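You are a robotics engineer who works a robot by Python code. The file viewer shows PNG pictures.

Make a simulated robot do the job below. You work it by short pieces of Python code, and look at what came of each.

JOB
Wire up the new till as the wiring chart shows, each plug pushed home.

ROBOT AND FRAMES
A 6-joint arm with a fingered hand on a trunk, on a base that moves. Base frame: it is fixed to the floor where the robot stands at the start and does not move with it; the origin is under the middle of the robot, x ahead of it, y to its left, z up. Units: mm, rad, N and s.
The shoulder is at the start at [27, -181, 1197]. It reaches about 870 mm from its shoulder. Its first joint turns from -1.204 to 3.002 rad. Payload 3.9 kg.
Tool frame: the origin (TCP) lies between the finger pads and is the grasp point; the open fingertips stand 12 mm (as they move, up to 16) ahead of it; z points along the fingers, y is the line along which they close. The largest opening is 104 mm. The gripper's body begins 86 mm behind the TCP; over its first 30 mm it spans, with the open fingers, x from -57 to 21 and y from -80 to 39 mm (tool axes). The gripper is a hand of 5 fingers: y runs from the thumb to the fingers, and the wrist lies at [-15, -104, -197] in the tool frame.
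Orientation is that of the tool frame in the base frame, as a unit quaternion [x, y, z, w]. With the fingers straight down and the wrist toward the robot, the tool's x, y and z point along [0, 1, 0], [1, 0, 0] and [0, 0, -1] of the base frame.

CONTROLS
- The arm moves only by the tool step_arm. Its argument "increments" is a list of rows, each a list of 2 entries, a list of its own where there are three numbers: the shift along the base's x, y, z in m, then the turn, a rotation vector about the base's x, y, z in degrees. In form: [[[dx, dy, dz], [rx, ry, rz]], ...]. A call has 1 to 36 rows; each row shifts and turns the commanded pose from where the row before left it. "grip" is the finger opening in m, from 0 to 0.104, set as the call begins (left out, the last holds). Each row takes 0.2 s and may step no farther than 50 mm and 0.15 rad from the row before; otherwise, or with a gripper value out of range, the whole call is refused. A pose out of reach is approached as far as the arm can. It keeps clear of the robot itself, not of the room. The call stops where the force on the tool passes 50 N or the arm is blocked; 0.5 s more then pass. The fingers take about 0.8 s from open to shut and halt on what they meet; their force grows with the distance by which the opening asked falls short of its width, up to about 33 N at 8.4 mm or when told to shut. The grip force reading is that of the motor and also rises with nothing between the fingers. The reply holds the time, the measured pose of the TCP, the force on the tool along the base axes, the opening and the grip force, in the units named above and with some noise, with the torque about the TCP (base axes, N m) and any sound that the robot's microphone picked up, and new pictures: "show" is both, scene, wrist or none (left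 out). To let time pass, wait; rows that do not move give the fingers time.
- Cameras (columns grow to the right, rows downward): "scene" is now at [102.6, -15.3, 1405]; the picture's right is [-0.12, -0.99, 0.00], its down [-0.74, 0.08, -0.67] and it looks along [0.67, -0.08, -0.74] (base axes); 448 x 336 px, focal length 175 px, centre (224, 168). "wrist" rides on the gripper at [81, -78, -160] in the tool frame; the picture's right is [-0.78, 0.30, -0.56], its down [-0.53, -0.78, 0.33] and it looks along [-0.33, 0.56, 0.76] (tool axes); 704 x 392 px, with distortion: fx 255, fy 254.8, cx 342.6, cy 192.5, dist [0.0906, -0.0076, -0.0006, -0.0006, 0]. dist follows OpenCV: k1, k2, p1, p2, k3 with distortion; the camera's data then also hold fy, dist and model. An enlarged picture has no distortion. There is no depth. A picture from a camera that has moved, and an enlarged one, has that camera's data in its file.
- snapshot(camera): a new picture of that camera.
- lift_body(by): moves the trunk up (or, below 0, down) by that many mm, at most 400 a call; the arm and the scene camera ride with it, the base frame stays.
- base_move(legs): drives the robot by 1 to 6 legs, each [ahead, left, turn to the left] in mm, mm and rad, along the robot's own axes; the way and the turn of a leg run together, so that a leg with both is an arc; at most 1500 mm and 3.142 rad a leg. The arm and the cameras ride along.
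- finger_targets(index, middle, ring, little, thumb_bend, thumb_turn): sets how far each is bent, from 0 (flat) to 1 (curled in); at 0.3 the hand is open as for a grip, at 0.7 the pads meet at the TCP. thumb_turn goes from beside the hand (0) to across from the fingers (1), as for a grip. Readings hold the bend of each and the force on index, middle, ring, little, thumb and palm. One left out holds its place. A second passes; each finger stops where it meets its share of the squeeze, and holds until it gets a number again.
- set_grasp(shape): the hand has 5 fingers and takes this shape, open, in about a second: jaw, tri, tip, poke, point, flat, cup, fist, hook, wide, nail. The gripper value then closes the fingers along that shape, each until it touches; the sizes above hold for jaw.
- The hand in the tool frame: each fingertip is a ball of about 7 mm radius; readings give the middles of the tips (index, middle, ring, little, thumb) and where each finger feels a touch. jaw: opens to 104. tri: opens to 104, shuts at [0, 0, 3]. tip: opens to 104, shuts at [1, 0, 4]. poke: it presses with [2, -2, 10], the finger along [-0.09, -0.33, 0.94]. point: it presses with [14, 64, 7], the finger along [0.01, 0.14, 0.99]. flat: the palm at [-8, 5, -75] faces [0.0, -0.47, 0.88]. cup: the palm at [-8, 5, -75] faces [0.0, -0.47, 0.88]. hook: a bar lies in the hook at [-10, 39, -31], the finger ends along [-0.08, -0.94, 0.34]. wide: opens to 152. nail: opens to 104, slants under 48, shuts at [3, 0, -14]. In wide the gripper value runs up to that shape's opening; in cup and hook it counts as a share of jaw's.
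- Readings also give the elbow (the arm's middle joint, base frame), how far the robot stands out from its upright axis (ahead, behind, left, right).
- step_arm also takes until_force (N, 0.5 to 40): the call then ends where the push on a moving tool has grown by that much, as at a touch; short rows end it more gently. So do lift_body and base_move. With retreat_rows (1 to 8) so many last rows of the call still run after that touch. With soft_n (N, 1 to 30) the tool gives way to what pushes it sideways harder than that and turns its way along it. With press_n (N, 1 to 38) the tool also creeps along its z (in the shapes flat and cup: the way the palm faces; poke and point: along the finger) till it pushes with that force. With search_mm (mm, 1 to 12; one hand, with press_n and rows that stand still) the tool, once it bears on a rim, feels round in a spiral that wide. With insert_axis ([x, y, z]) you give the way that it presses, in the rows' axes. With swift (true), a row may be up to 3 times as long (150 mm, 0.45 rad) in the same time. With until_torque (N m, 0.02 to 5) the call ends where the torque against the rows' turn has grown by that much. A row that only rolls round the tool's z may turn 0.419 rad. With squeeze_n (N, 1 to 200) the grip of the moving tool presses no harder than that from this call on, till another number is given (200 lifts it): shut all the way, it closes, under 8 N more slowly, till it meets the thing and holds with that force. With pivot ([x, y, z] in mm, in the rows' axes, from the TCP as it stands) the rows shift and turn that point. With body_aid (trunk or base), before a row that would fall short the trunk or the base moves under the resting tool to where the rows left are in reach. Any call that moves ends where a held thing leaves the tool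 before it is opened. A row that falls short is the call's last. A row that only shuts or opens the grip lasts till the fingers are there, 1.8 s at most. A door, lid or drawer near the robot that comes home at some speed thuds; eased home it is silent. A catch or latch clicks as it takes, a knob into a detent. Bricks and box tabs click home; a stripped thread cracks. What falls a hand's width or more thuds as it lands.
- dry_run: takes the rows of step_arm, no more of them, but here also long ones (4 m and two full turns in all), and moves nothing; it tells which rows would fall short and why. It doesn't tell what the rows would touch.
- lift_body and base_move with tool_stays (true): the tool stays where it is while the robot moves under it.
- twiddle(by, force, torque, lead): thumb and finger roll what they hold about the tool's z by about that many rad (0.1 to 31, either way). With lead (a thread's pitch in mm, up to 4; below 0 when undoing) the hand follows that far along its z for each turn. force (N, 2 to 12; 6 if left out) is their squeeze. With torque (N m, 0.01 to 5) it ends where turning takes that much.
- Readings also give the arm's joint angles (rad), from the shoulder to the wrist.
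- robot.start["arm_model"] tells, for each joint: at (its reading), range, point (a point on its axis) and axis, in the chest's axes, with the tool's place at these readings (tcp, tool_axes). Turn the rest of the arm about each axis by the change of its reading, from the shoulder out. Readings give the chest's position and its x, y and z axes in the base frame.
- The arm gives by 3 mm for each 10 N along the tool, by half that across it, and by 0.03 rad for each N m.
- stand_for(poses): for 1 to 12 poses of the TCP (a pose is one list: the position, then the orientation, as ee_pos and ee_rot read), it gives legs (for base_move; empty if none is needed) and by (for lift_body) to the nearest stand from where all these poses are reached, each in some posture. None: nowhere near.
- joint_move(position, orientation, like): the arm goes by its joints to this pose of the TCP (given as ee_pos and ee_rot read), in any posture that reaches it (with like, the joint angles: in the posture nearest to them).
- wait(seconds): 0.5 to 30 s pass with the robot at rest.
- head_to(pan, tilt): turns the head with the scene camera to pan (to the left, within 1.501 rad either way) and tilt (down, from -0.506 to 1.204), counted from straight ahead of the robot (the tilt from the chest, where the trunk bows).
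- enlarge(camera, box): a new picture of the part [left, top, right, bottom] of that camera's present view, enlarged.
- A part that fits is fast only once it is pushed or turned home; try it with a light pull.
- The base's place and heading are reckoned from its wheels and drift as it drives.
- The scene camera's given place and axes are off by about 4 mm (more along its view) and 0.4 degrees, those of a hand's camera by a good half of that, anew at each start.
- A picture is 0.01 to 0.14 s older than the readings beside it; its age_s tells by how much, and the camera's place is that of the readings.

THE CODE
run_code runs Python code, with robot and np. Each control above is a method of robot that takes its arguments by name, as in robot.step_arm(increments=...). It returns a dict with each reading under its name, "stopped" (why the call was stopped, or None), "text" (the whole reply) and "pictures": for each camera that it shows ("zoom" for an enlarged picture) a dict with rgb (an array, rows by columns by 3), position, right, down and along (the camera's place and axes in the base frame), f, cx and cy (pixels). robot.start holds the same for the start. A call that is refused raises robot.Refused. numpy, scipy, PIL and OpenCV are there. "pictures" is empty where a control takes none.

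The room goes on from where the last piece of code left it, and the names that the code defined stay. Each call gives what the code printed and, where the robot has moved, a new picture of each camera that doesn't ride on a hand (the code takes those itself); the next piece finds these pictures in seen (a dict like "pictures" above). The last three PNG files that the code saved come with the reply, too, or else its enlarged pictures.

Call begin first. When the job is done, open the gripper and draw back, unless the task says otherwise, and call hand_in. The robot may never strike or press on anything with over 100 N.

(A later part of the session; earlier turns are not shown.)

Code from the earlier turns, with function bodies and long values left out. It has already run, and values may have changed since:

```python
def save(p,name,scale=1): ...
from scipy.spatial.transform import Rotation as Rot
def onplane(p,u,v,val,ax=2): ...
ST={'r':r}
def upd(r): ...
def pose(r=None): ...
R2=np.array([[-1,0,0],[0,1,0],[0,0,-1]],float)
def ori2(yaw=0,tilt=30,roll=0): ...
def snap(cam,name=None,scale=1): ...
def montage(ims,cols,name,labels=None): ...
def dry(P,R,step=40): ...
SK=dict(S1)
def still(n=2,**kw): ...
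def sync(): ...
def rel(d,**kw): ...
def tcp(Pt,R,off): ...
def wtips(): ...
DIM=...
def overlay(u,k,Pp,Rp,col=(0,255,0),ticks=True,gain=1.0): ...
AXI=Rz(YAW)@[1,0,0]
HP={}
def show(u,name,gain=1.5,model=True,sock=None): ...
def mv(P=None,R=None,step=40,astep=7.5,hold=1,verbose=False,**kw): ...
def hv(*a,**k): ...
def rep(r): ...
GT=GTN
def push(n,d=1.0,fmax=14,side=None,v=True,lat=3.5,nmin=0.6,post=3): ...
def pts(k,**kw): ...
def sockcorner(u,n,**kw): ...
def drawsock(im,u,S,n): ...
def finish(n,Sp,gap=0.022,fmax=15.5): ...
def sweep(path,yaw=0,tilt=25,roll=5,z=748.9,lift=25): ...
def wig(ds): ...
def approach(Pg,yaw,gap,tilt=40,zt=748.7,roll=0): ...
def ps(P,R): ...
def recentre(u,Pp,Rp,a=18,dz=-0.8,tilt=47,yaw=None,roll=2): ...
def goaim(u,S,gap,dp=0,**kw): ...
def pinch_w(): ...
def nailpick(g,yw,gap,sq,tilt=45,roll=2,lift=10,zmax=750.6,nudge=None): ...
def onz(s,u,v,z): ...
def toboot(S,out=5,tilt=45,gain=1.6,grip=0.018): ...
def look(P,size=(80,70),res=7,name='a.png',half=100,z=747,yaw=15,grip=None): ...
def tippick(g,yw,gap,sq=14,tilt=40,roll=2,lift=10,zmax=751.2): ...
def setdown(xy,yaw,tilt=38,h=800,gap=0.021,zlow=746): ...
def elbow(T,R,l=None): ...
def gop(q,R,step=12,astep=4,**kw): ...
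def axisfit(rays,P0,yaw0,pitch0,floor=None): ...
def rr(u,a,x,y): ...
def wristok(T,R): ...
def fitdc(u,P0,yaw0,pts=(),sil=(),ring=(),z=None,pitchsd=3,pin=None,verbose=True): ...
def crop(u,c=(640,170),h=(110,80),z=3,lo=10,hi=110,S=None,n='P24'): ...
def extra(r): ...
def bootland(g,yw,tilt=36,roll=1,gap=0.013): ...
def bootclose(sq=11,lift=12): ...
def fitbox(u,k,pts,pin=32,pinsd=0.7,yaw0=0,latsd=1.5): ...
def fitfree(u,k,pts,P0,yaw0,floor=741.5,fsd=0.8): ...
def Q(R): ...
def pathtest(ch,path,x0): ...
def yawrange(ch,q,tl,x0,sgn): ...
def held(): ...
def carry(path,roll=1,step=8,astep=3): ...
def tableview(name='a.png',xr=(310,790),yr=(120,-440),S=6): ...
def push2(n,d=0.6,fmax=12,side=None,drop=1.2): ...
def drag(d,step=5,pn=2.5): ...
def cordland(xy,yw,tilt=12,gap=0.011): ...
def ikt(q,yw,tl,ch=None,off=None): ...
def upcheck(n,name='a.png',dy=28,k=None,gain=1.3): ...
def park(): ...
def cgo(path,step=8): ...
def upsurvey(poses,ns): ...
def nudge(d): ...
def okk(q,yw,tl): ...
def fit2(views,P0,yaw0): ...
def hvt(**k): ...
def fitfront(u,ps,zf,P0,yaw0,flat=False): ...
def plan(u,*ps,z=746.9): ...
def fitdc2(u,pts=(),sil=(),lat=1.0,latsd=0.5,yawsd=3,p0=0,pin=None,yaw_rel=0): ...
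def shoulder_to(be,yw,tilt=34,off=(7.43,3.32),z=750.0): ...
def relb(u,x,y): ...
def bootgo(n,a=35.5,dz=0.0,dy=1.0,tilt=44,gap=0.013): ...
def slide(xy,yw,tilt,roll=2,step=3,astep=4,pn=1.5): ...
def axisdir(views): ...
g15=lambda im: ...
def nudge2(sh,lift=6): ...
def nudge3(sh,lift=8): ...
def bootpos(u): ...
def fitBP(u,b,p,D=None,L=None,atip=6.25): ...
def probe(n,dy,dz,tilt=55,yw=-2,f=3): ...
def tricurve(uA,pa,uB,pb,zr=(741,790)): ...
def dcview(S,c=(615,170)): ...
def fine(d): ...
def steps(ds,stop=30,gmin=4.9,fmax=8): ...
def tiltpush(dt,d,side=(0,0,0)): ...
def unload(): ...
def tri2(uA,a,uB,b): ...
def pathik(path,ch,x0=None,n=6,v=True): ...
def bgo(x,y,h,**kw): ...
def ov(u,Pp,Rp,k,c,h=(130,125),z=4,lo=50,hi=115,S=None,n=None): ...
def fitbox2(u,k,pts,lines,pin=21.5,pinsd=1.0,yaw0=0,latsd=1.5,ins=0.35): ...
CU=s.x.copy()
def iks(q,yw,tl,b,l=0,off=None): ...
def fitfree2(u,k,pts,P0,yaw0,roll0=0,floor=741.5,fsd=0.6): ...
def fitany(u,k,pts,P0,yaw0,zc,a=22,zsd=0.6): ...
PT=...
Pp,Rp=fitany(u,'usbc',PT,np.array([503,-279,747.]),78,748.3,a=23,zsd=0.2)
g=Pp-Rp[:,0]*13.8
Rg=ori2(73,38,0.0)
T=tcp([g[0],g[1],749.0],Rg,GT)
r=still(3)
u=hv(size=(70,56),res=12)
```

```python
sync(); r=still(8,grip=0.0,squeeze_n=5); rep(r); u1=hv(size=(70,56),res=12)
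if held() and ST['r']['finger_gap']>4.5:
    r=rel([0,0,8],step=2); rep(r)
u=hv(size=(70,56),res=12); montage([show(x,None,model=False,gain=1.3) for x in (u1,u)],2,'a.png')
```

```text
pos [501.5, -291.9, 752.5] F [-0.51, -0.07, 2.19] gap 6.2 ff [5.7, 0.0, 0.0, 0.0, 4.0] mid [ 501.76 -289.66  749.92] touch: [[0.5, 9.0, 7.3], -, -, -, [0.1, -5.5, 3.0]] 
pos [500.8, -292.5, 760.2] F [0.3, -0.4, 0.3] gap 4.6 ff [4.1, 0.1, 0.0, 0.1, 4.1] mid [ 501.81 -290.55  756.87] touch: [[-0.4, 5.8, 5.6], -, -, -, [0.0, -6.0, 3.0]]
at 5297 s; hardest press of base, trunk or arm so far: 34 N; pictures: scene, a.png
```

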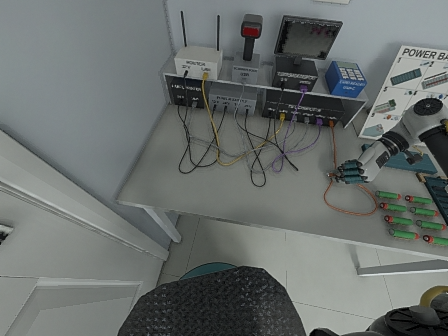

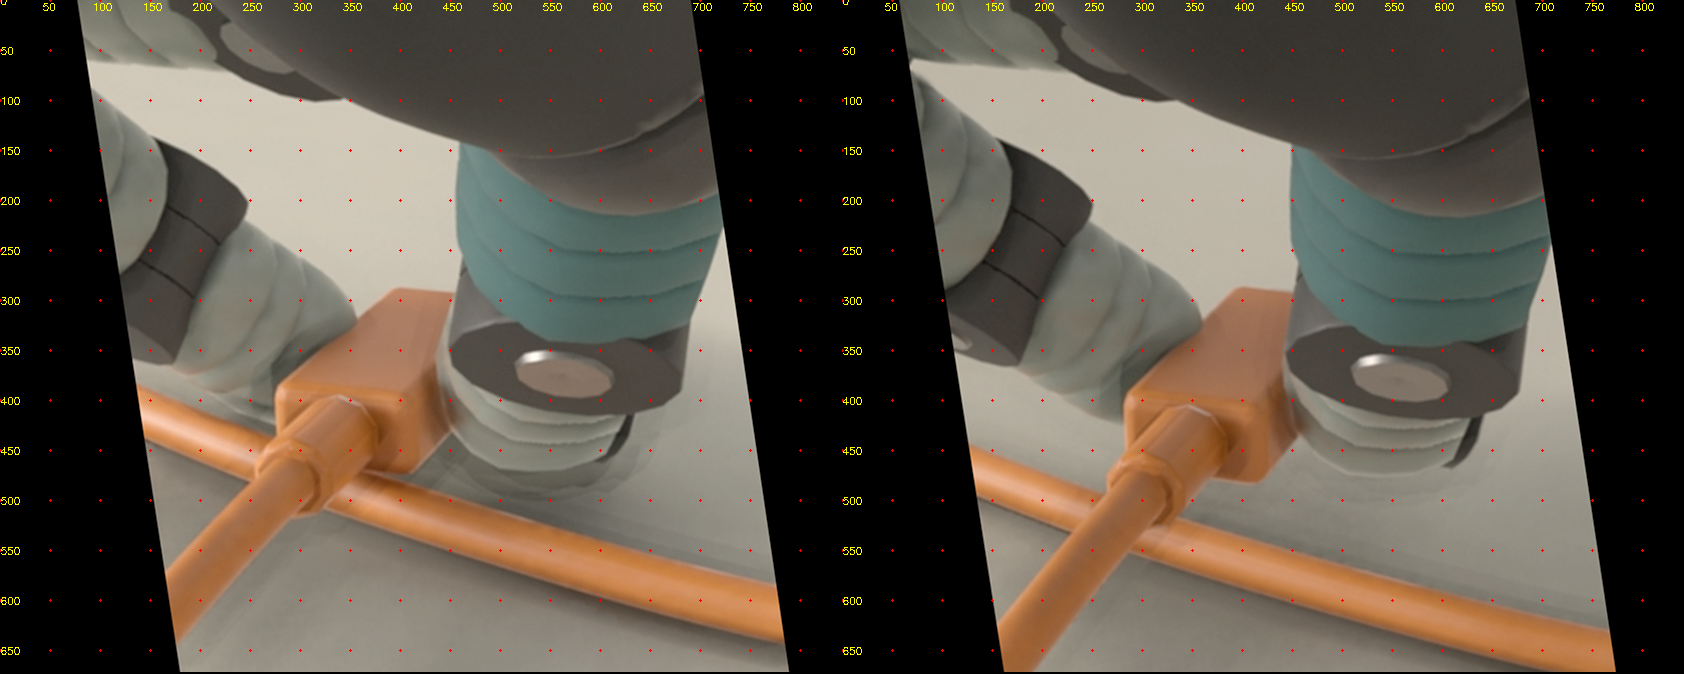

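```python
r=still(4,grip=0.0,squeeze_n=9); rep(r); u1=hv(size=(70,56),res=12)
r=still(4,grip=0.0,squeeze_n=13); rep(r); u=hv(size=(70,56),res=12); rep(ST['r']); montage([show(x,None,model=False,gain=1.3) for x in (u1,u)],2,'a.png')
```

```text
pos [501.0, -292.5, 760.0] F [-0.01, -0.02, 0.09] gap 3.1 ff [4.9, 0.0, 0.0, 0.0, 4.9] mid [ 501.2  -290.63  756.18] touch: [[0.0, 5.8, 5.3], -, -, -, [-0.7, -6.0, 3.7]] 
pos [501.0, -292.5, 760.0] F [-0.05, 0.02, -0.22] gap 3.4 ff [6.1, 0.1, 0.1, 0.1, 6.3] mid [ 501.2  -290.63  756.18] touch: [[1.5, 5.3, 4.9], -, -, -, [0.4, -6.3, 3.0]] 
pos [501.0, -292.5, 760.0] F [-0.44, -0.19, 0.2] gap 3.4 ff [6.2, 0.0, 0.1, 0.0, 6.3] mid [ 501.55 -290.87  756.27] touch: [[1.2, 6.1, 5.3], -, -, -, [1.3, -5.8, 3.1]]
at 5300 s; hardest press of base, trunk or arm so far: 34 N; pictures: scene, a.png
```

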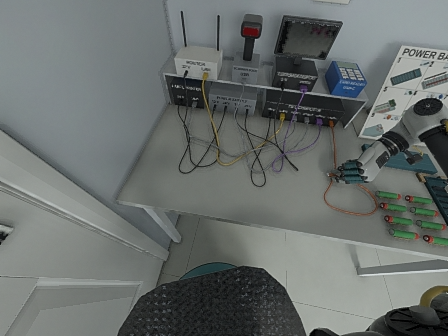

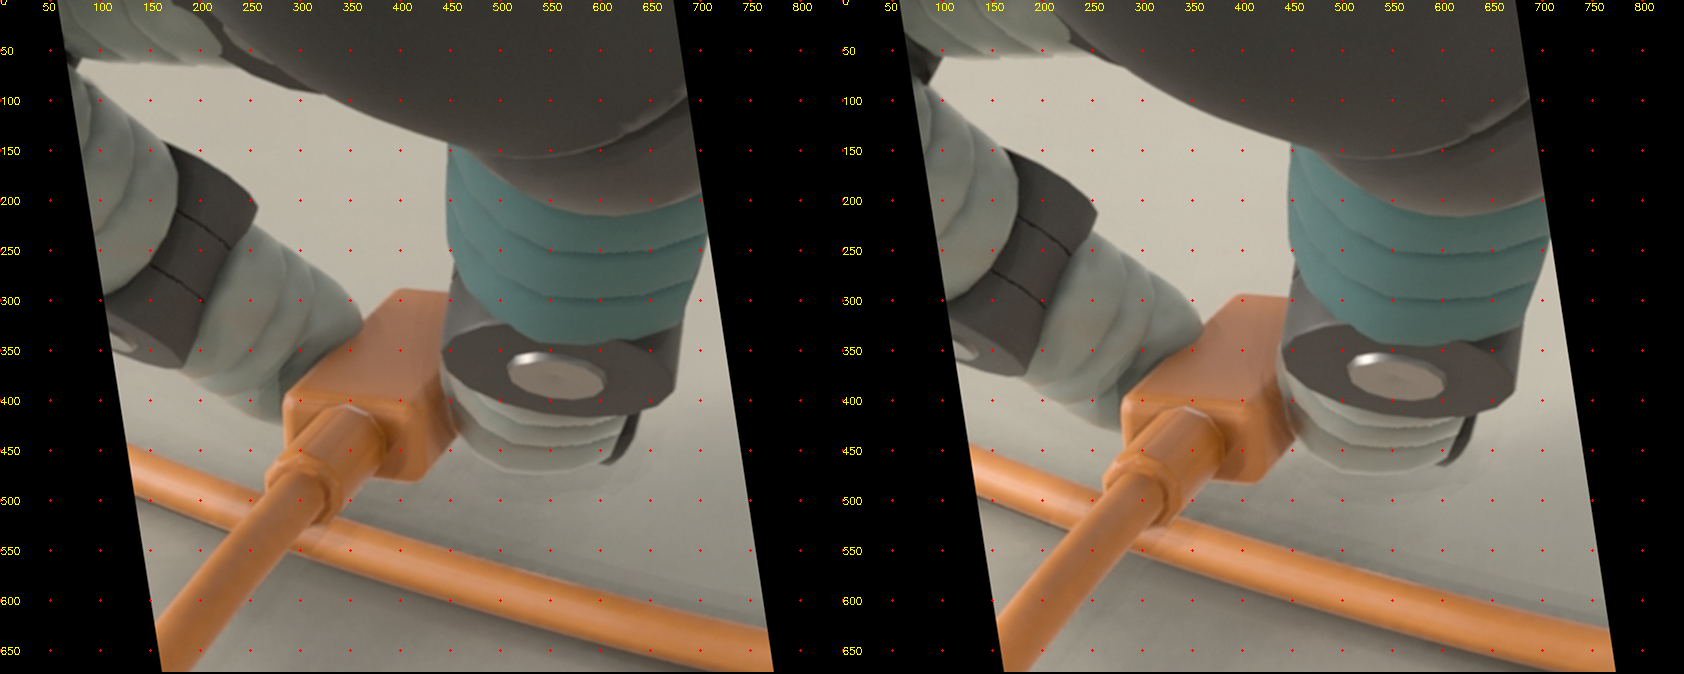

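```python
ok=carry([((505,-294,790),68,38),((550,-305,820),45,39),((610,-312,860),20,40),((670,-315,888),3,42),((705,-319,891),-4,42)],roll=3,step=8); print(ok); rep(still(3))
u=hv(size=(70,56),res=12); im=show(u,None,model=False,gain=1.3); drawsock(im,u,CU,'CUSBC'); save(dict(rgb=im),'a.png'); p=snap('wrist','c.png',2); print(ST['r']['elbow'])
```

```text
(505, -294, 790) 68 gap 3.6 6.4 6.4 [0.8, -0.7, 0.1] 
(550, -305, 820) 45 gap 4.4 7.3 7.3 [-0.7, -0.7, -0.6] 
STOP (610, -312, 860) would fall short: row 1, 2, 3, 4 (row 1: the arm can't take that pose from this posture; short by 5.0 mm and 0.035 rad; the last pose is in reach with the trunk moved by 50.0 mm; with body_aid the robot looks for a place from which the rows are in reach)
False
pos [547.7, -305.8, 823.2] F [-0.09, 0.11, 0.14] gap 4.4 ff [7.2, 0.1, 0.0, 0.1, 7.3] mid [ 549.   -305.19  819.37] touch: [[0.7, 6.7, 4.3], -, -, -, [1.8, -5.4, 2.9]] 
[237.2, -444.3, 1048.3]
at 5305 s; hardest press of base, trunk or arm so far: 34 N; pictures: scene, a.png, c.png
```

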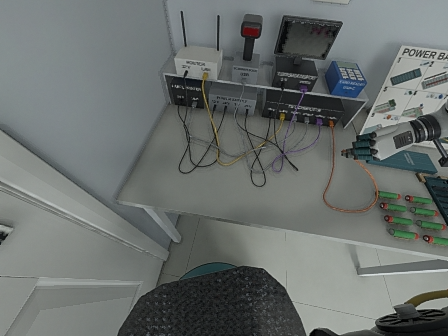

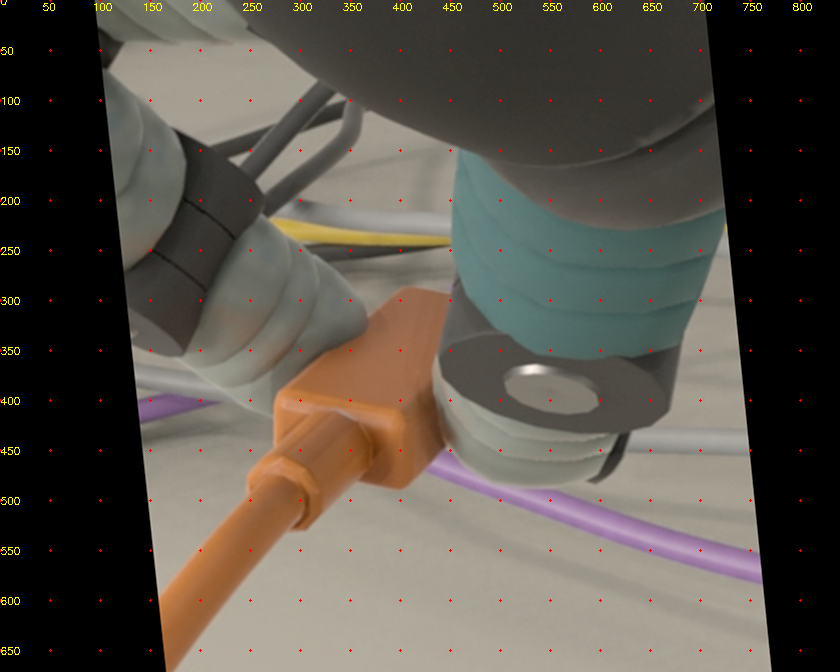

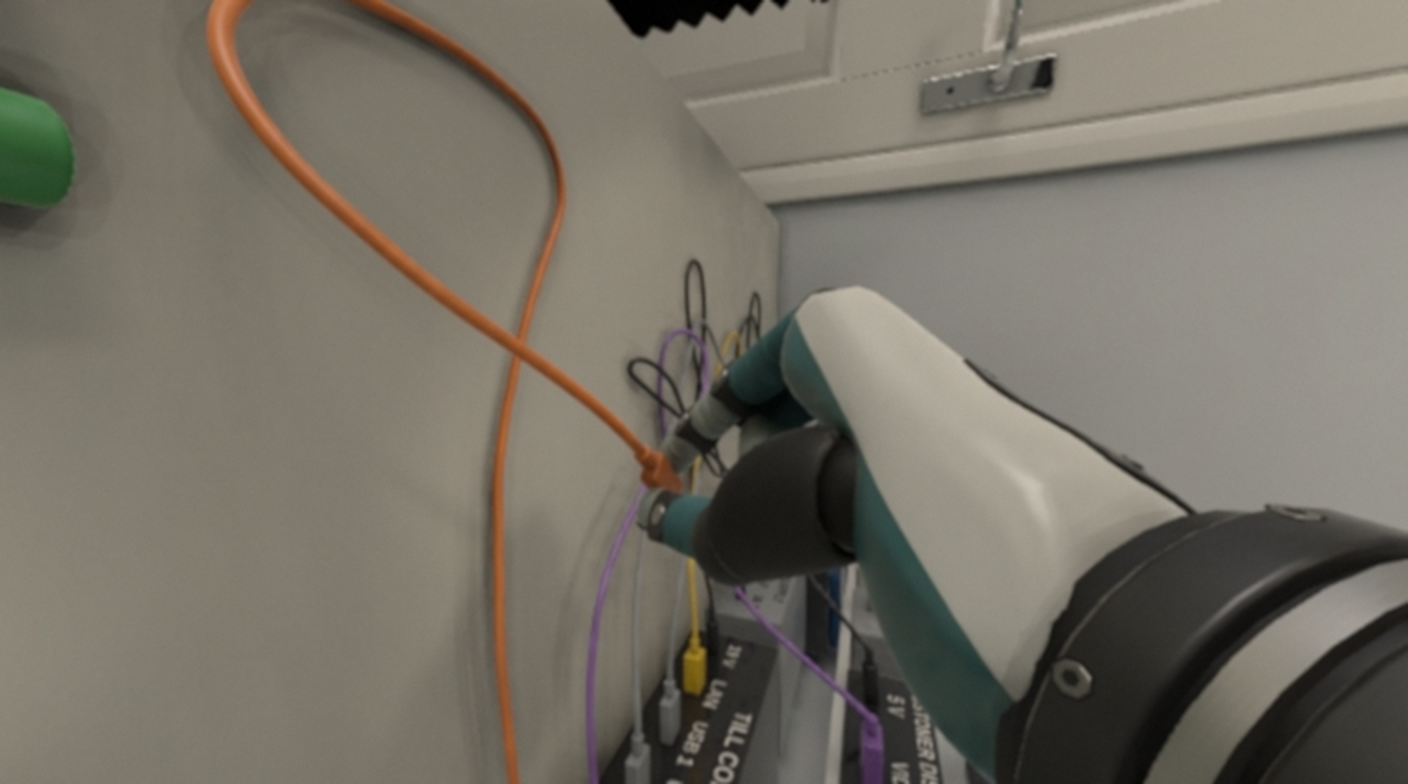

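```python
P0=pose()[0]; r=upd(robot.lift_body(by=90,tool_stays=True)); sync(); print(r['stopped'],r['chest position'],r['elbow'],r['joint angles'],pose()[0]-P0); rep(r)
ok=carry([((600,-312,850),25,40),((670,-315,888),3,42),((705,-319,891),-4,42)],roll=3,step=8); print(ok); rep(still(3))
u=hv(size=(70,56),res=12); im=show(u,None,model=False,gain=1.3); drawsock(im,u,CU,'CUSBC'); save(dict(rgb=im),'a.png'); p=snap('wrist','c.png',2); print(ST['r']['elbow'],ST['r']['joint angles'])
```

```text
None [-14.4, 7.4, 1140.9] [230.8, -410.4, 1011.1] [0.379, 1.133, 0.0, 1.269, 2.03, -1.703, -2.402] [-3.3  0.6 -0.6]
pos [544.4, -305.1, 822.5] F [0.7, 0.0, -0.1] gap 5.1 ff [6.3, 0.0, 0.1, 0.0, 6.5] mid [ 545.96 -304.1   819.69] touch: [[0.0, 5.7, 3.2], -, -, -, [-0.4, -6.1, 3.2]] 
(600, -312, 850) 25 gap 5.1 6.5 6.4 [0.6, -0.7, 1.0] 
(670, -315, 888) 3 gap 5.3 6.7 6.6 [-0.5, -0.5, -0.2] 
(705, -319, 891) -4 gap 5.3 6.7 6.7 [0.1, -0.4, -0.7] 
True
pos [703.5, -319.2, 891.6] F [0.07, 0.3, 0.15] gap 5.3 ff [6.7, 0.0, 0.1, 0.0, 6.7] mid [ 705.65 -319.81  888.77] touch: [[0.3, 6.3, 4.6], -, -, -, [0.0, -6.7, 2.4]] 
[262.4, -384.7, 997.9] [0.571, 1.023, 0.0, 1.37, 1.548, -1.131, -1.639]
at 5315 s; hardest press of base, trunk or arm so far: 34 N; pictures: scene, a.png, c.png
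```

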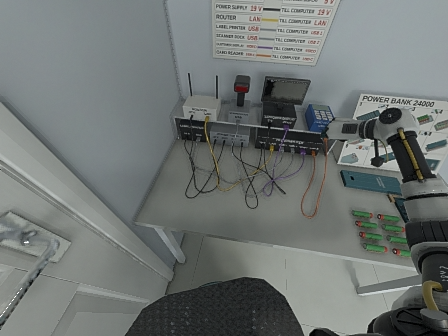

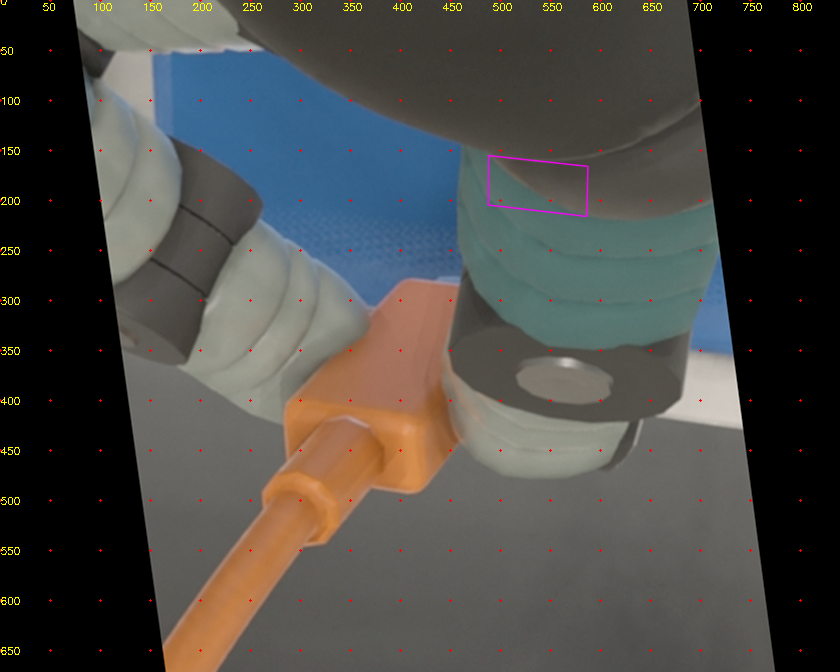

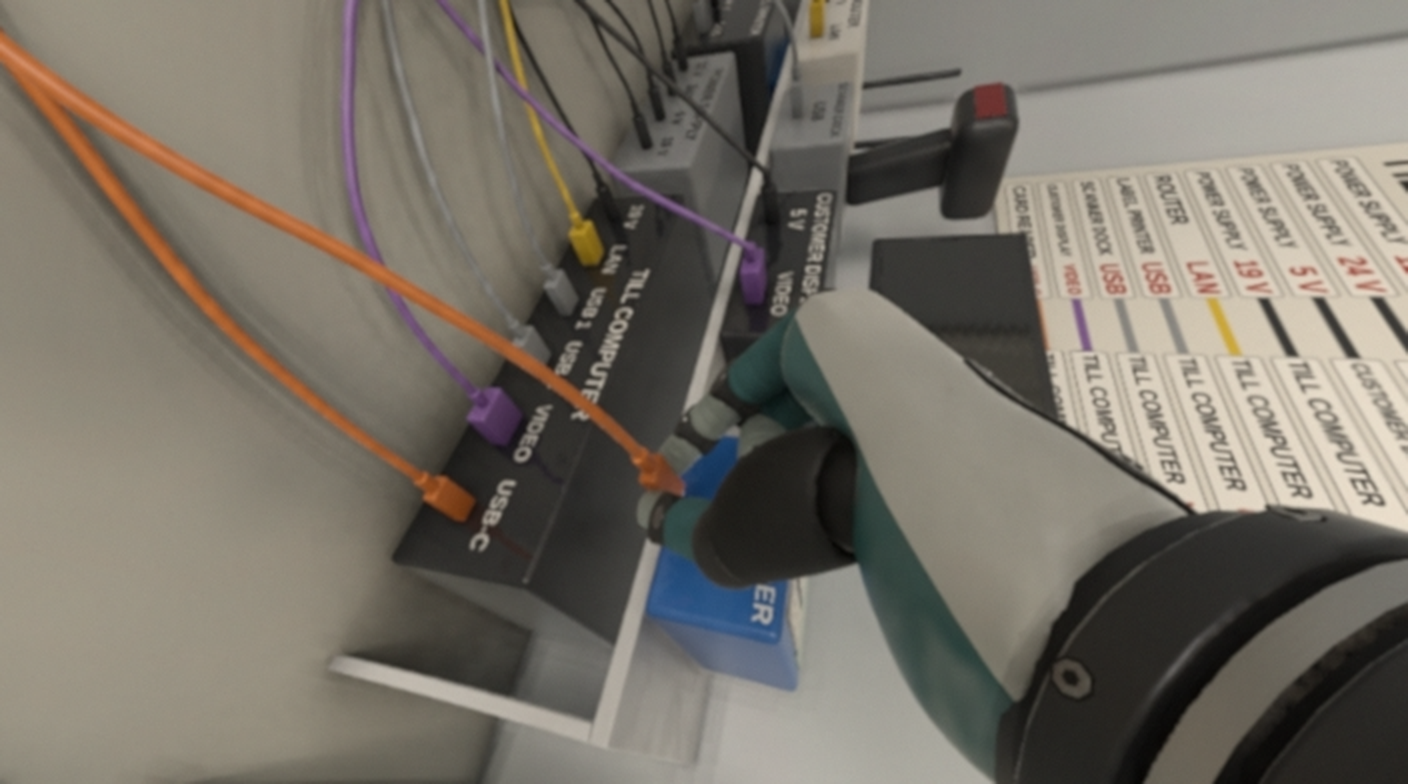

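```python
save(dict(rgb=crop(u,c=(365,410),h=(115,145),z=4,lo=30,hi=200)),'a.png')
```

```text
at 5315 s; hardest press of base, trunk or arm so far: 34 N; pictures: a.png
```

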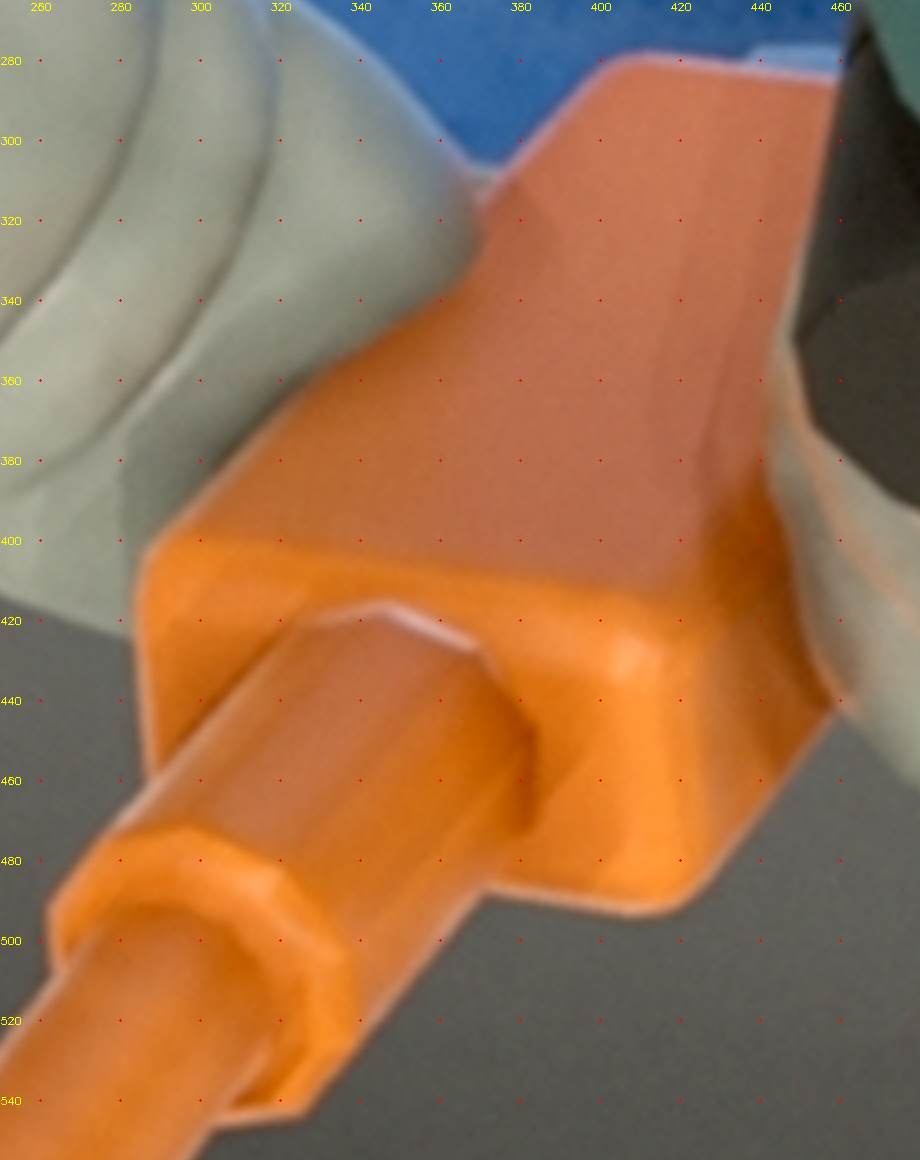

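```python
Pp,Rp=fitbox2(u,'usbc',pts('usbc',ftl=(404,279),rtl=(286,401),rtr=(413,421),rbr=(415,493),Ttl=(439,277),boot=(300,509),base=(346,453)),[('ftl','ftr',[(412,278.5),(458,283)]),('rtl','ftl',[(294,396),(398,284)]),('rbr','fbr',[(426,485),(457,445)])],pin=13,pinsd=1.2)
i0=ov(u,Pp,Rp,'usbc',(375,405),h=(125,150),z=3,lo=30,hi=200)
CUe=SK['CUSBC']+(CU-SK['CUSBC'])*0.55; print(CUe)
SK['CUSBC']=CUe.copy()
r=goaim(u,CUe+[0,-7,-2],9); rep(r); print(Rot.from_matrix(pose()[1]@R2.T).as_euler('ZYX',degrees=True))
u=hv(size=(70,56),res=12); P,R=u['tool']; Pp,Rp=P+R@HP['P'],R@HP['R']; print(Pp+Rp[:,0]*7-CUe)
montage([i0,ov(u,Pp,Rp,'usbc',(400,310),h=(150,150),z=3,lo=20,hi=200,S=CUe,n='CUSBC')],2,'a.png')
```

```text
plug front [ 718.98 -319.56  888.93] ypr [-0.58  7.91 -0.15] pinch in plug [-13.29   0.02   3.08] res [-1.8  0.2 -0.9  0.4  0.7  0.1  1.3  0.   1.8 -1.1 -0.7  0.5  0.9 -0.9 -1.5 -0.7  1.  -0.1  0.1  0.  -0.2 -0.7 -0.  -0.5 -0. ]
[ 753.38 -313.67  892.6 ]
pos [721.4, -318.8, 896.6] F [0.1, 0.6, -0.2] gap 5.3 ff [6.6, 0.0, 0.0, 0.0, 6.6] mid [ 723.12 -319.45  893.5 ] touch: [[0.2, 5.8, 3.8], -, -, -, [0.0, -6.1, 3.2]] 
[ -7.17 -33.97   2.67]
[-9.32 -6.46 -2.05]
at 5318 s; hardest press of base, trunk or arm so far: 34 N; pictures: scene, a.png
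```

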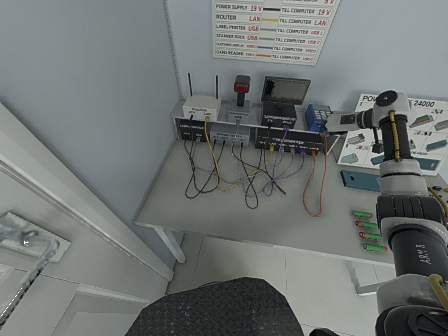

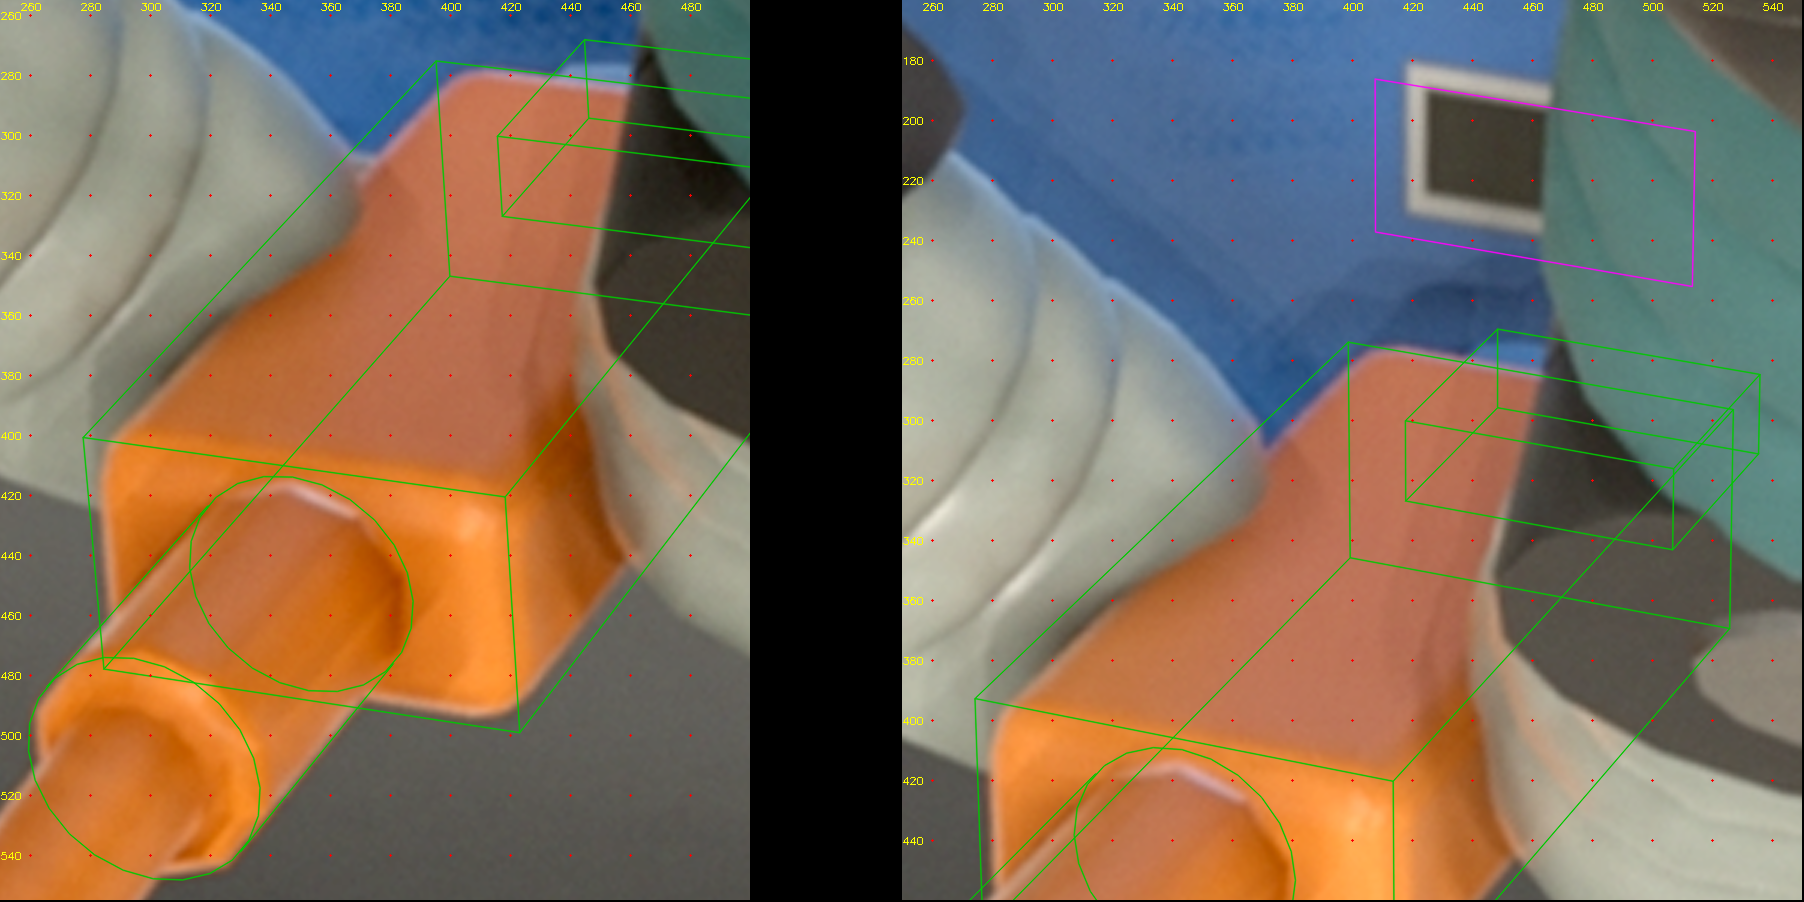

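```python
rel([0,0,-2],step=2)
def tiprel(S): P,R=pose(); return P+R@(HP['P']+HP['R']@[DIM[HP['k']]['tl'],0,0])-S
rel(AXI*5,step=2); log=[]
for i in range(16):
    push(1,d=0.6,fmax=30,v=False); F=ST['r']['mean force']; log.append((round(float(tiprel(CUe)@AXI),1),F[0],max(ST['r']['finger forces'][1:4])))
    if F[0]<-1.8: break
print(log); u1=hv(size=(70,56),res=12); P,R=u1['tool']; Pp,Rp=P+R@HP['P'],R@HP['R']; print(tiprel(CUe))
save(dict(rgb=ov(u1,Pp,Rp,'usbc',(390,330),h=(130,160),z=3,lo=20,hi=200,S=CUe,n='CUSBC')),'a.png')
```

```text
[(-2.9, 0.17, 0.1), (-2.9, 0.1, 0.0), (-1.6, -0.05, 0.0), (-1.6, 0.16, 0.1), (0.7, 0.05, 0.1), (-0.9, -0.12, 0.1), (0.5, 0.01, 0.0), (0.3, -0.76, 0.1), (0.3, -0.46, 0.1), (0.6, -1.55, 0.0), (2.3, -2.0, 0.1)]
[ 1.92 -6.38 -3.89]
at 5330 s; hardest press of base, trunk or arm so far: 34 N; pictures: scene, a.png
```

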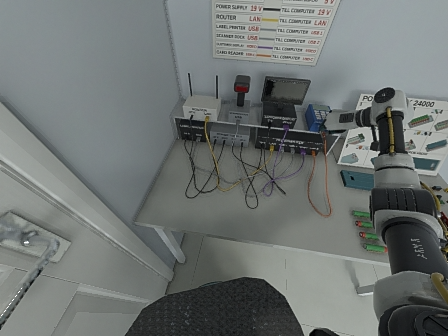

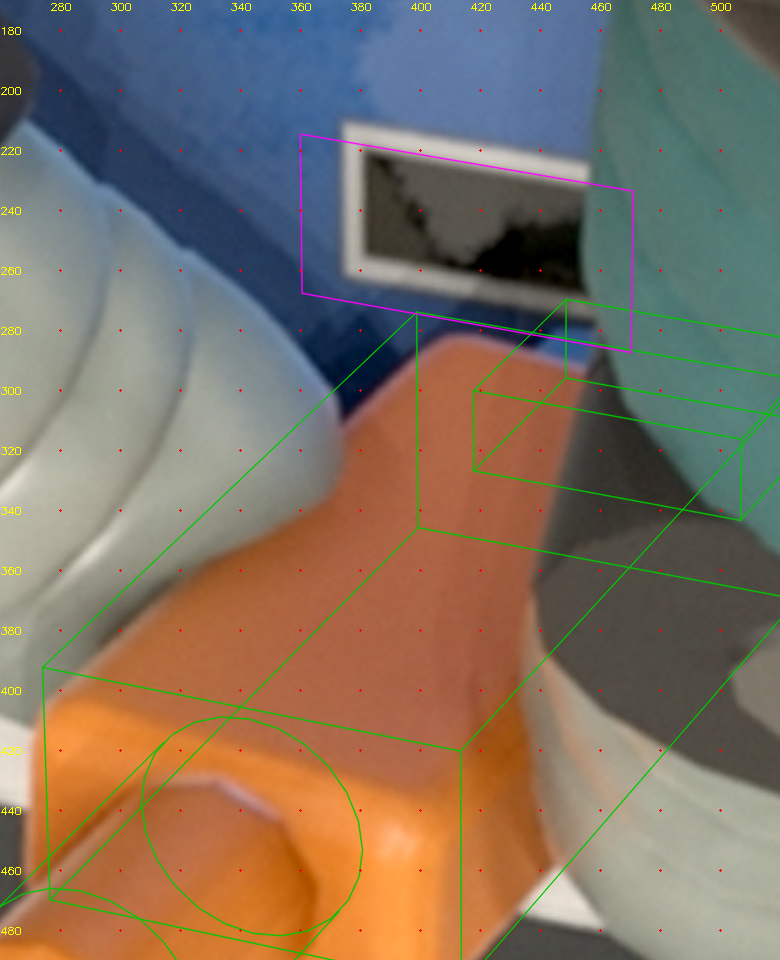

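```python
xf=CUe[0]+0.3
A_=onplane(u1,447,279,xf-0.2,0); B_=onplane(u1,388,228,xf,0); d=B_-A_; print(d)
S=sockcorner(u1,'CUSBC',tl=(374,210),bl=(374,261))
push(3,d=-1.5,fmax=30,nmin=0); print(tiprel(S))
u2=hv(size=(70,56),res=12); P,R=u2['tool']; Pp,Rp=P+R@HP['P'],R@HP['R']
save(dict(rgb=ov(u2,Pp,Rp,'usbc',(375,370),h=(125,180),z=3,lo=20,hi=200,S=S,n='CUSBC')),'a.png')
```

```text
[0.2  5.72 3.96]
socket [[ 0.   -1.42  0.65]
 [ 0.   -1.38  0.87]]
1: x732 F(-0.0 0.0 -0.0) N6/6 | 2: x730 F(-0.2 -0.0 -0.2) N6/6 | 3: x730 F(0.0 0.0 0.2) N6/6
[-1.88 -4.35 -5.03]
at 5334 s; hardest press of base, trunk or arm so far: 34 N; pictures: scene, a.png
```

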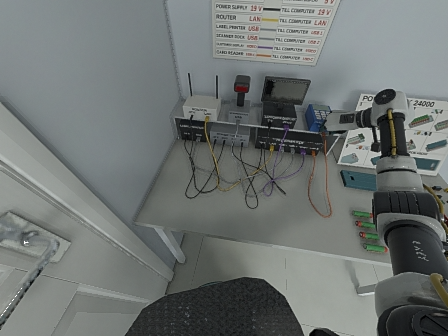

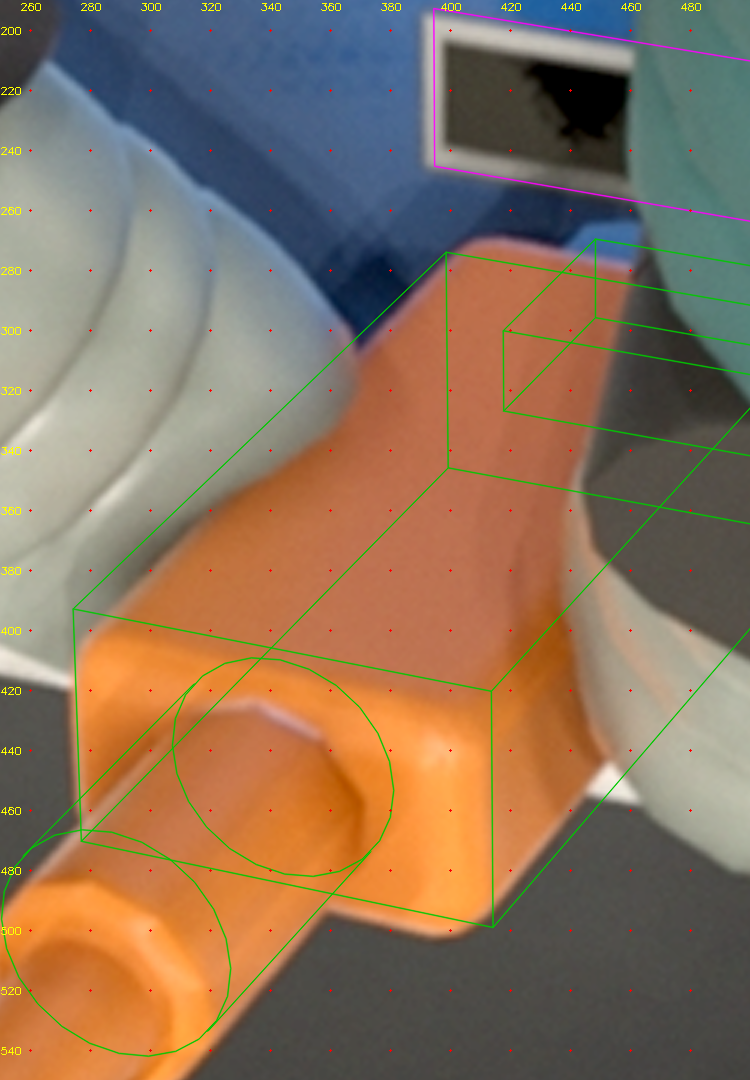

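```python
u=u2
Pp,Rp=fitbox2(u,'usbc',pts('usbc',ftl=(407,270),rtl=(277,403),rtr=(403,429),rbr=(403,502),Ttl=(446,265),boot=(284,519),base=(334,461)),[('ftl','ftr',[(414,269.5),(458,277.5)]),('rbl','rbr',[(360,493),(394,501)]),('rbr','fbr',[(414,494),(451,447)])],pin=13.5,pinsd=0.6)
S=sockcorner(u,'CUSBC',tl=(391,193.5),bl=(391,244.5))
r=goaim(u,S,2.5,dp=1.5); rep(r); print(Rot.from_matrix(pose()[1]@R2.T).as_euler('ZYX',degrees=True),tiprel(S))
u=hv(size=(70,56),res=12); P,R=u['tool']; Pp,Rp=P+R@HP['P'],R@HP['R']
save(dict(rgb=ov(u,Pp,Rp,'usbc',(390,370),h=(130,170),z=3,lo=20,hi=200,S=S,n='CUSBC')),'a.png')
```

```text
plug front [ 744.45 -319.68  889.65] ypr [-3.34  4.46  0.66] pinch in plug [-13.35  -0.14   2.96] res [-1.7  0.  -0.6  0.3  0.4  1.2  0.9 -0.   1.4 -1.1 -0.7  0.6  1.2 -1.5 -1.6 -0.6  1.  -0.1  0.5 -0.3  0.2 -0.8  0.1 -0.3 -0.2]
socket [[ 0.   -1.12  0.62]
 [ 0.   -1.09  0.77]]
pos [728.9, -312.9, 898.0] F [0.3, -0.4, 0.6] gap 4.5 ff [6.5, 0.1, 0.1, 0.0, 6.5] mid [ 730.57 -313.35  894.29] touch: [[0.1, 6.1, 3.9], -, -, -, [0.7, -5.7, 2.6]] 
[ -5.45 -31.07   1.64] [-2.39  0.86 -1.48]
at 5336 s; hardest press of base, trunk or arm so far: 34 N; pictures: scene, a.png
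```

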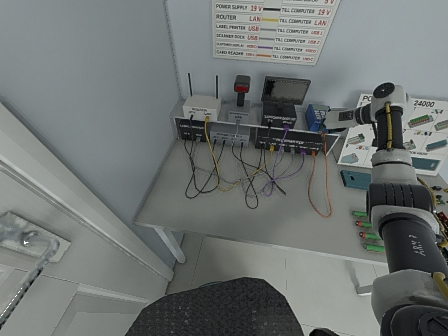

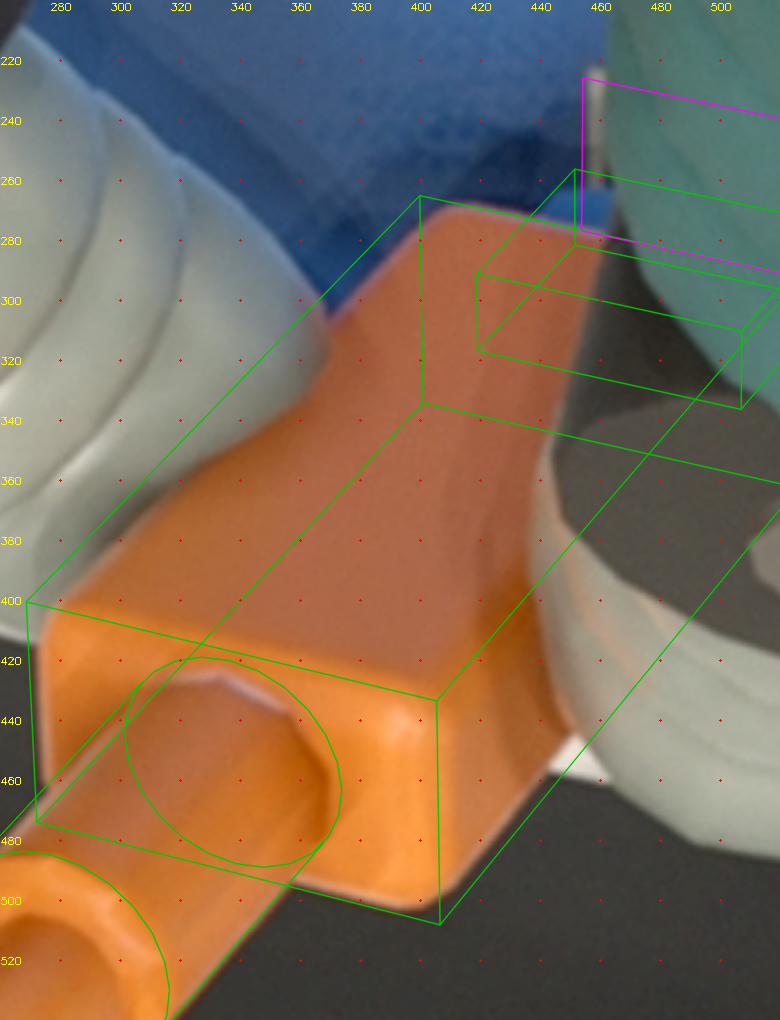

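```python
fine([1.2,-1.0,1.3]); print(tiprel(S))
u=hv(size=(70,56),res=12); P,R=u['tool']; Pp,Rp=P+R@HP['P'],R@HP['R']; print(tiprel(S))
save(dict(rgb=ov(u,Pp,Rp,'usbc',(420,280),h=(80,80),z=5,lo=10,hi=160,S=S,n='CUSBC')),'a.png')
```

```text
F [-0.33, -0.17, -0.19] [6.4, 0.0, 0.0, 0.1, 6.4] 4.5 
[-0.69  0.26 -0.98]
[-0.69  0.16 -0.98]
at 5337 s; hardest press of base, trunk or arm so far: 34 N; pictures: scene, a.png
```

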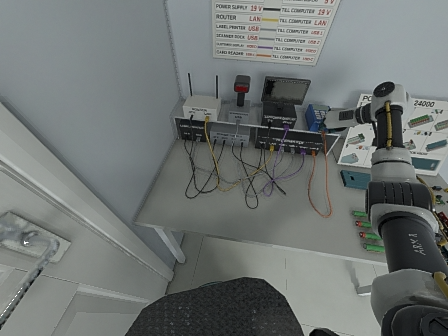

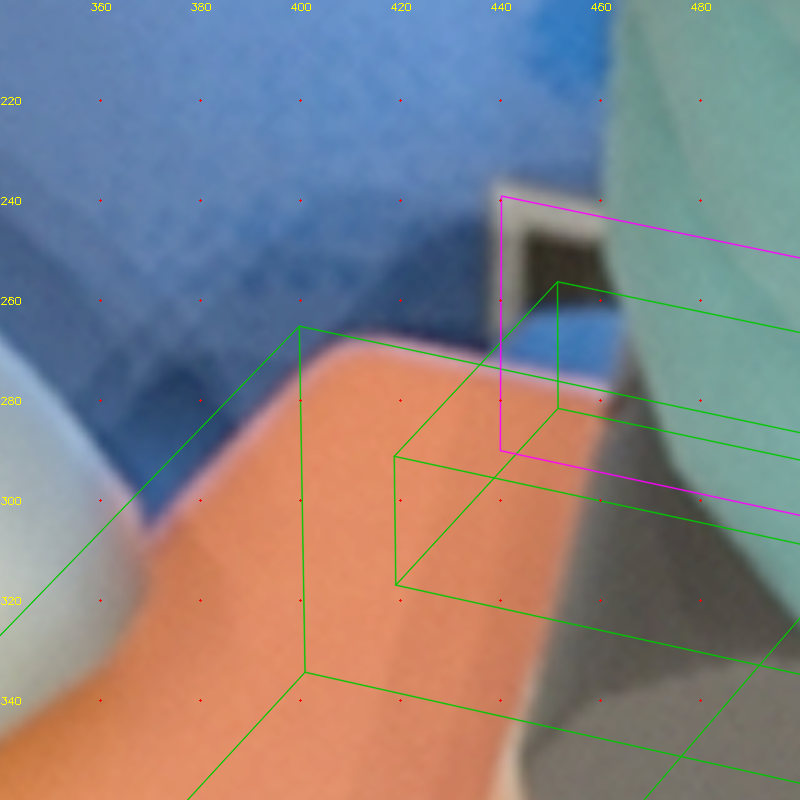

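```python
fine([0,0,0.6]); r=still(3,grip=0.0,squeeze_n=16)
sn=push(8,d=0.7,fmax=4.5); print(tiprel(S))
u=hv(size=(70,56),res=12); P,R=u['tool']; Pp,Rp=P+R@HP['P'],R@HP['R']
save(dict(rgb=ov(u,Pp,Rp,'usbc',(380,380),h=(130,170),z=3,lo=10,hi=180,S=S,n='CUSBC')),'a.png')
```

```text
F [-0.09, -0.09, -0.61] [6.6, 0.1, 0.0, 0.1, 6.5] 4.5 
1: x732 F(-0.1 0.1 -0.2) N8/8 | 2: x732 F(0.1 0.3 0.1) N8/8 | 3: x732 F(-0.6 0.3 0.0) N8/8 | 4: x733 F(-1.0 -0.2 -0.1) N8/8 | 5: x733 F(-2.2 0.5 -0.3) N11/11 | 6: x734 F(-3.0 0.9 -0.3) N17/16 | 7: x735 F(-5.3 0.8 0.3) N17/16
[ 3.4  -0.17  1.67]
at 5346 s; hardest press of base, trunk or arm so far: 34 N; pictures: scene, a.png
```

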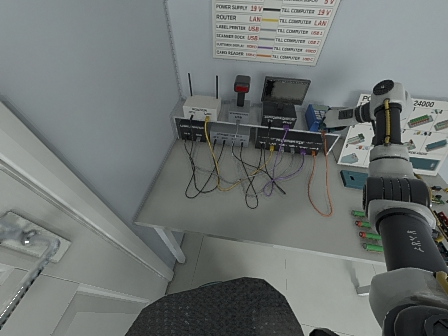

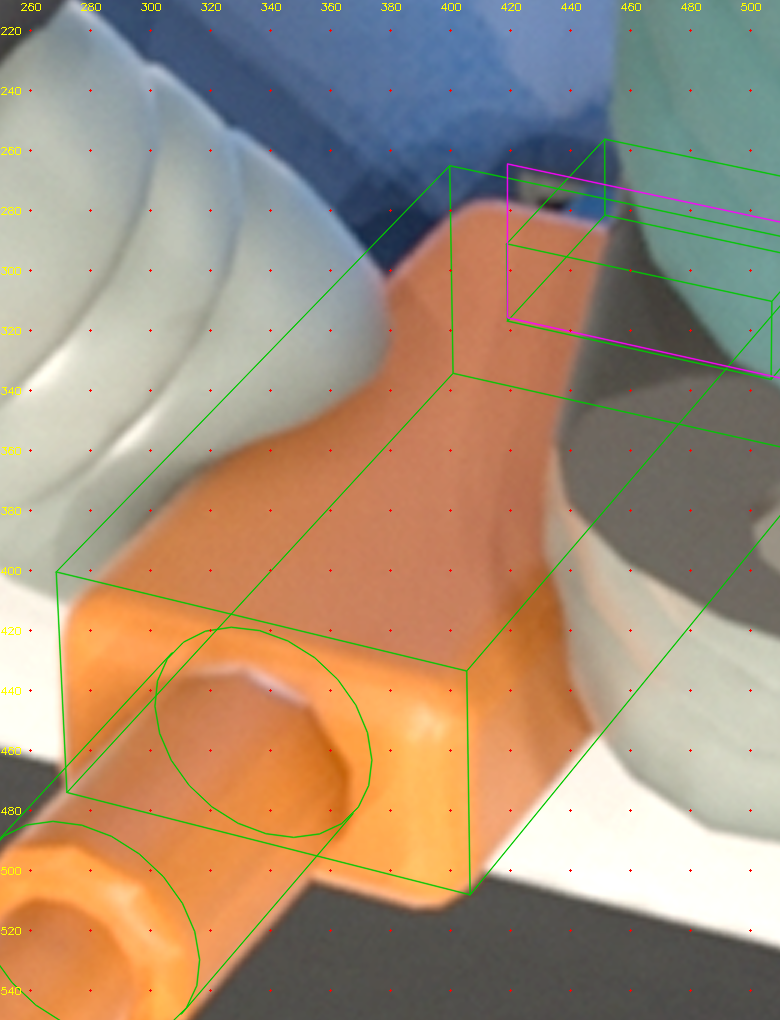

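```python
sn=push(10,d=0.8,fmax=12); print(sn,tiprel(S),pinch_w()-S)
u=hv(size=(70,56),res=12); P,R=u['tool']; Pp,Rp=P+R@HP['P'],R@HP['R']
save(dict(rgb=ov(u,Pp,Rp,'usbc',(370,390),h=(130,170),z=3,lo=10,hi=180,S=S,n='CUSBC')),'a.png')
```

```text
1: x735 F(-6.0 0.5 0.2) N17/16 | 2: x736 F(-8.7 1.3 0.3) N18/17 | 3: x736 F(-9.5 1.5 0.3) N18/17 | 4: x736 F(-11.3 2.5 0.5) N19/17 | 5: x736 F(-10.9 2.0 0.8) N19/17 | 6: x735 F(-12.3 1.2 0.6) N18/17
False [ 3.37  0.27 -0.32] [-17.75  -0.16   2.16]
at 5352 s; hardest press of base, trunk or arm so far: 34 N; pictures: scene, a.png
```

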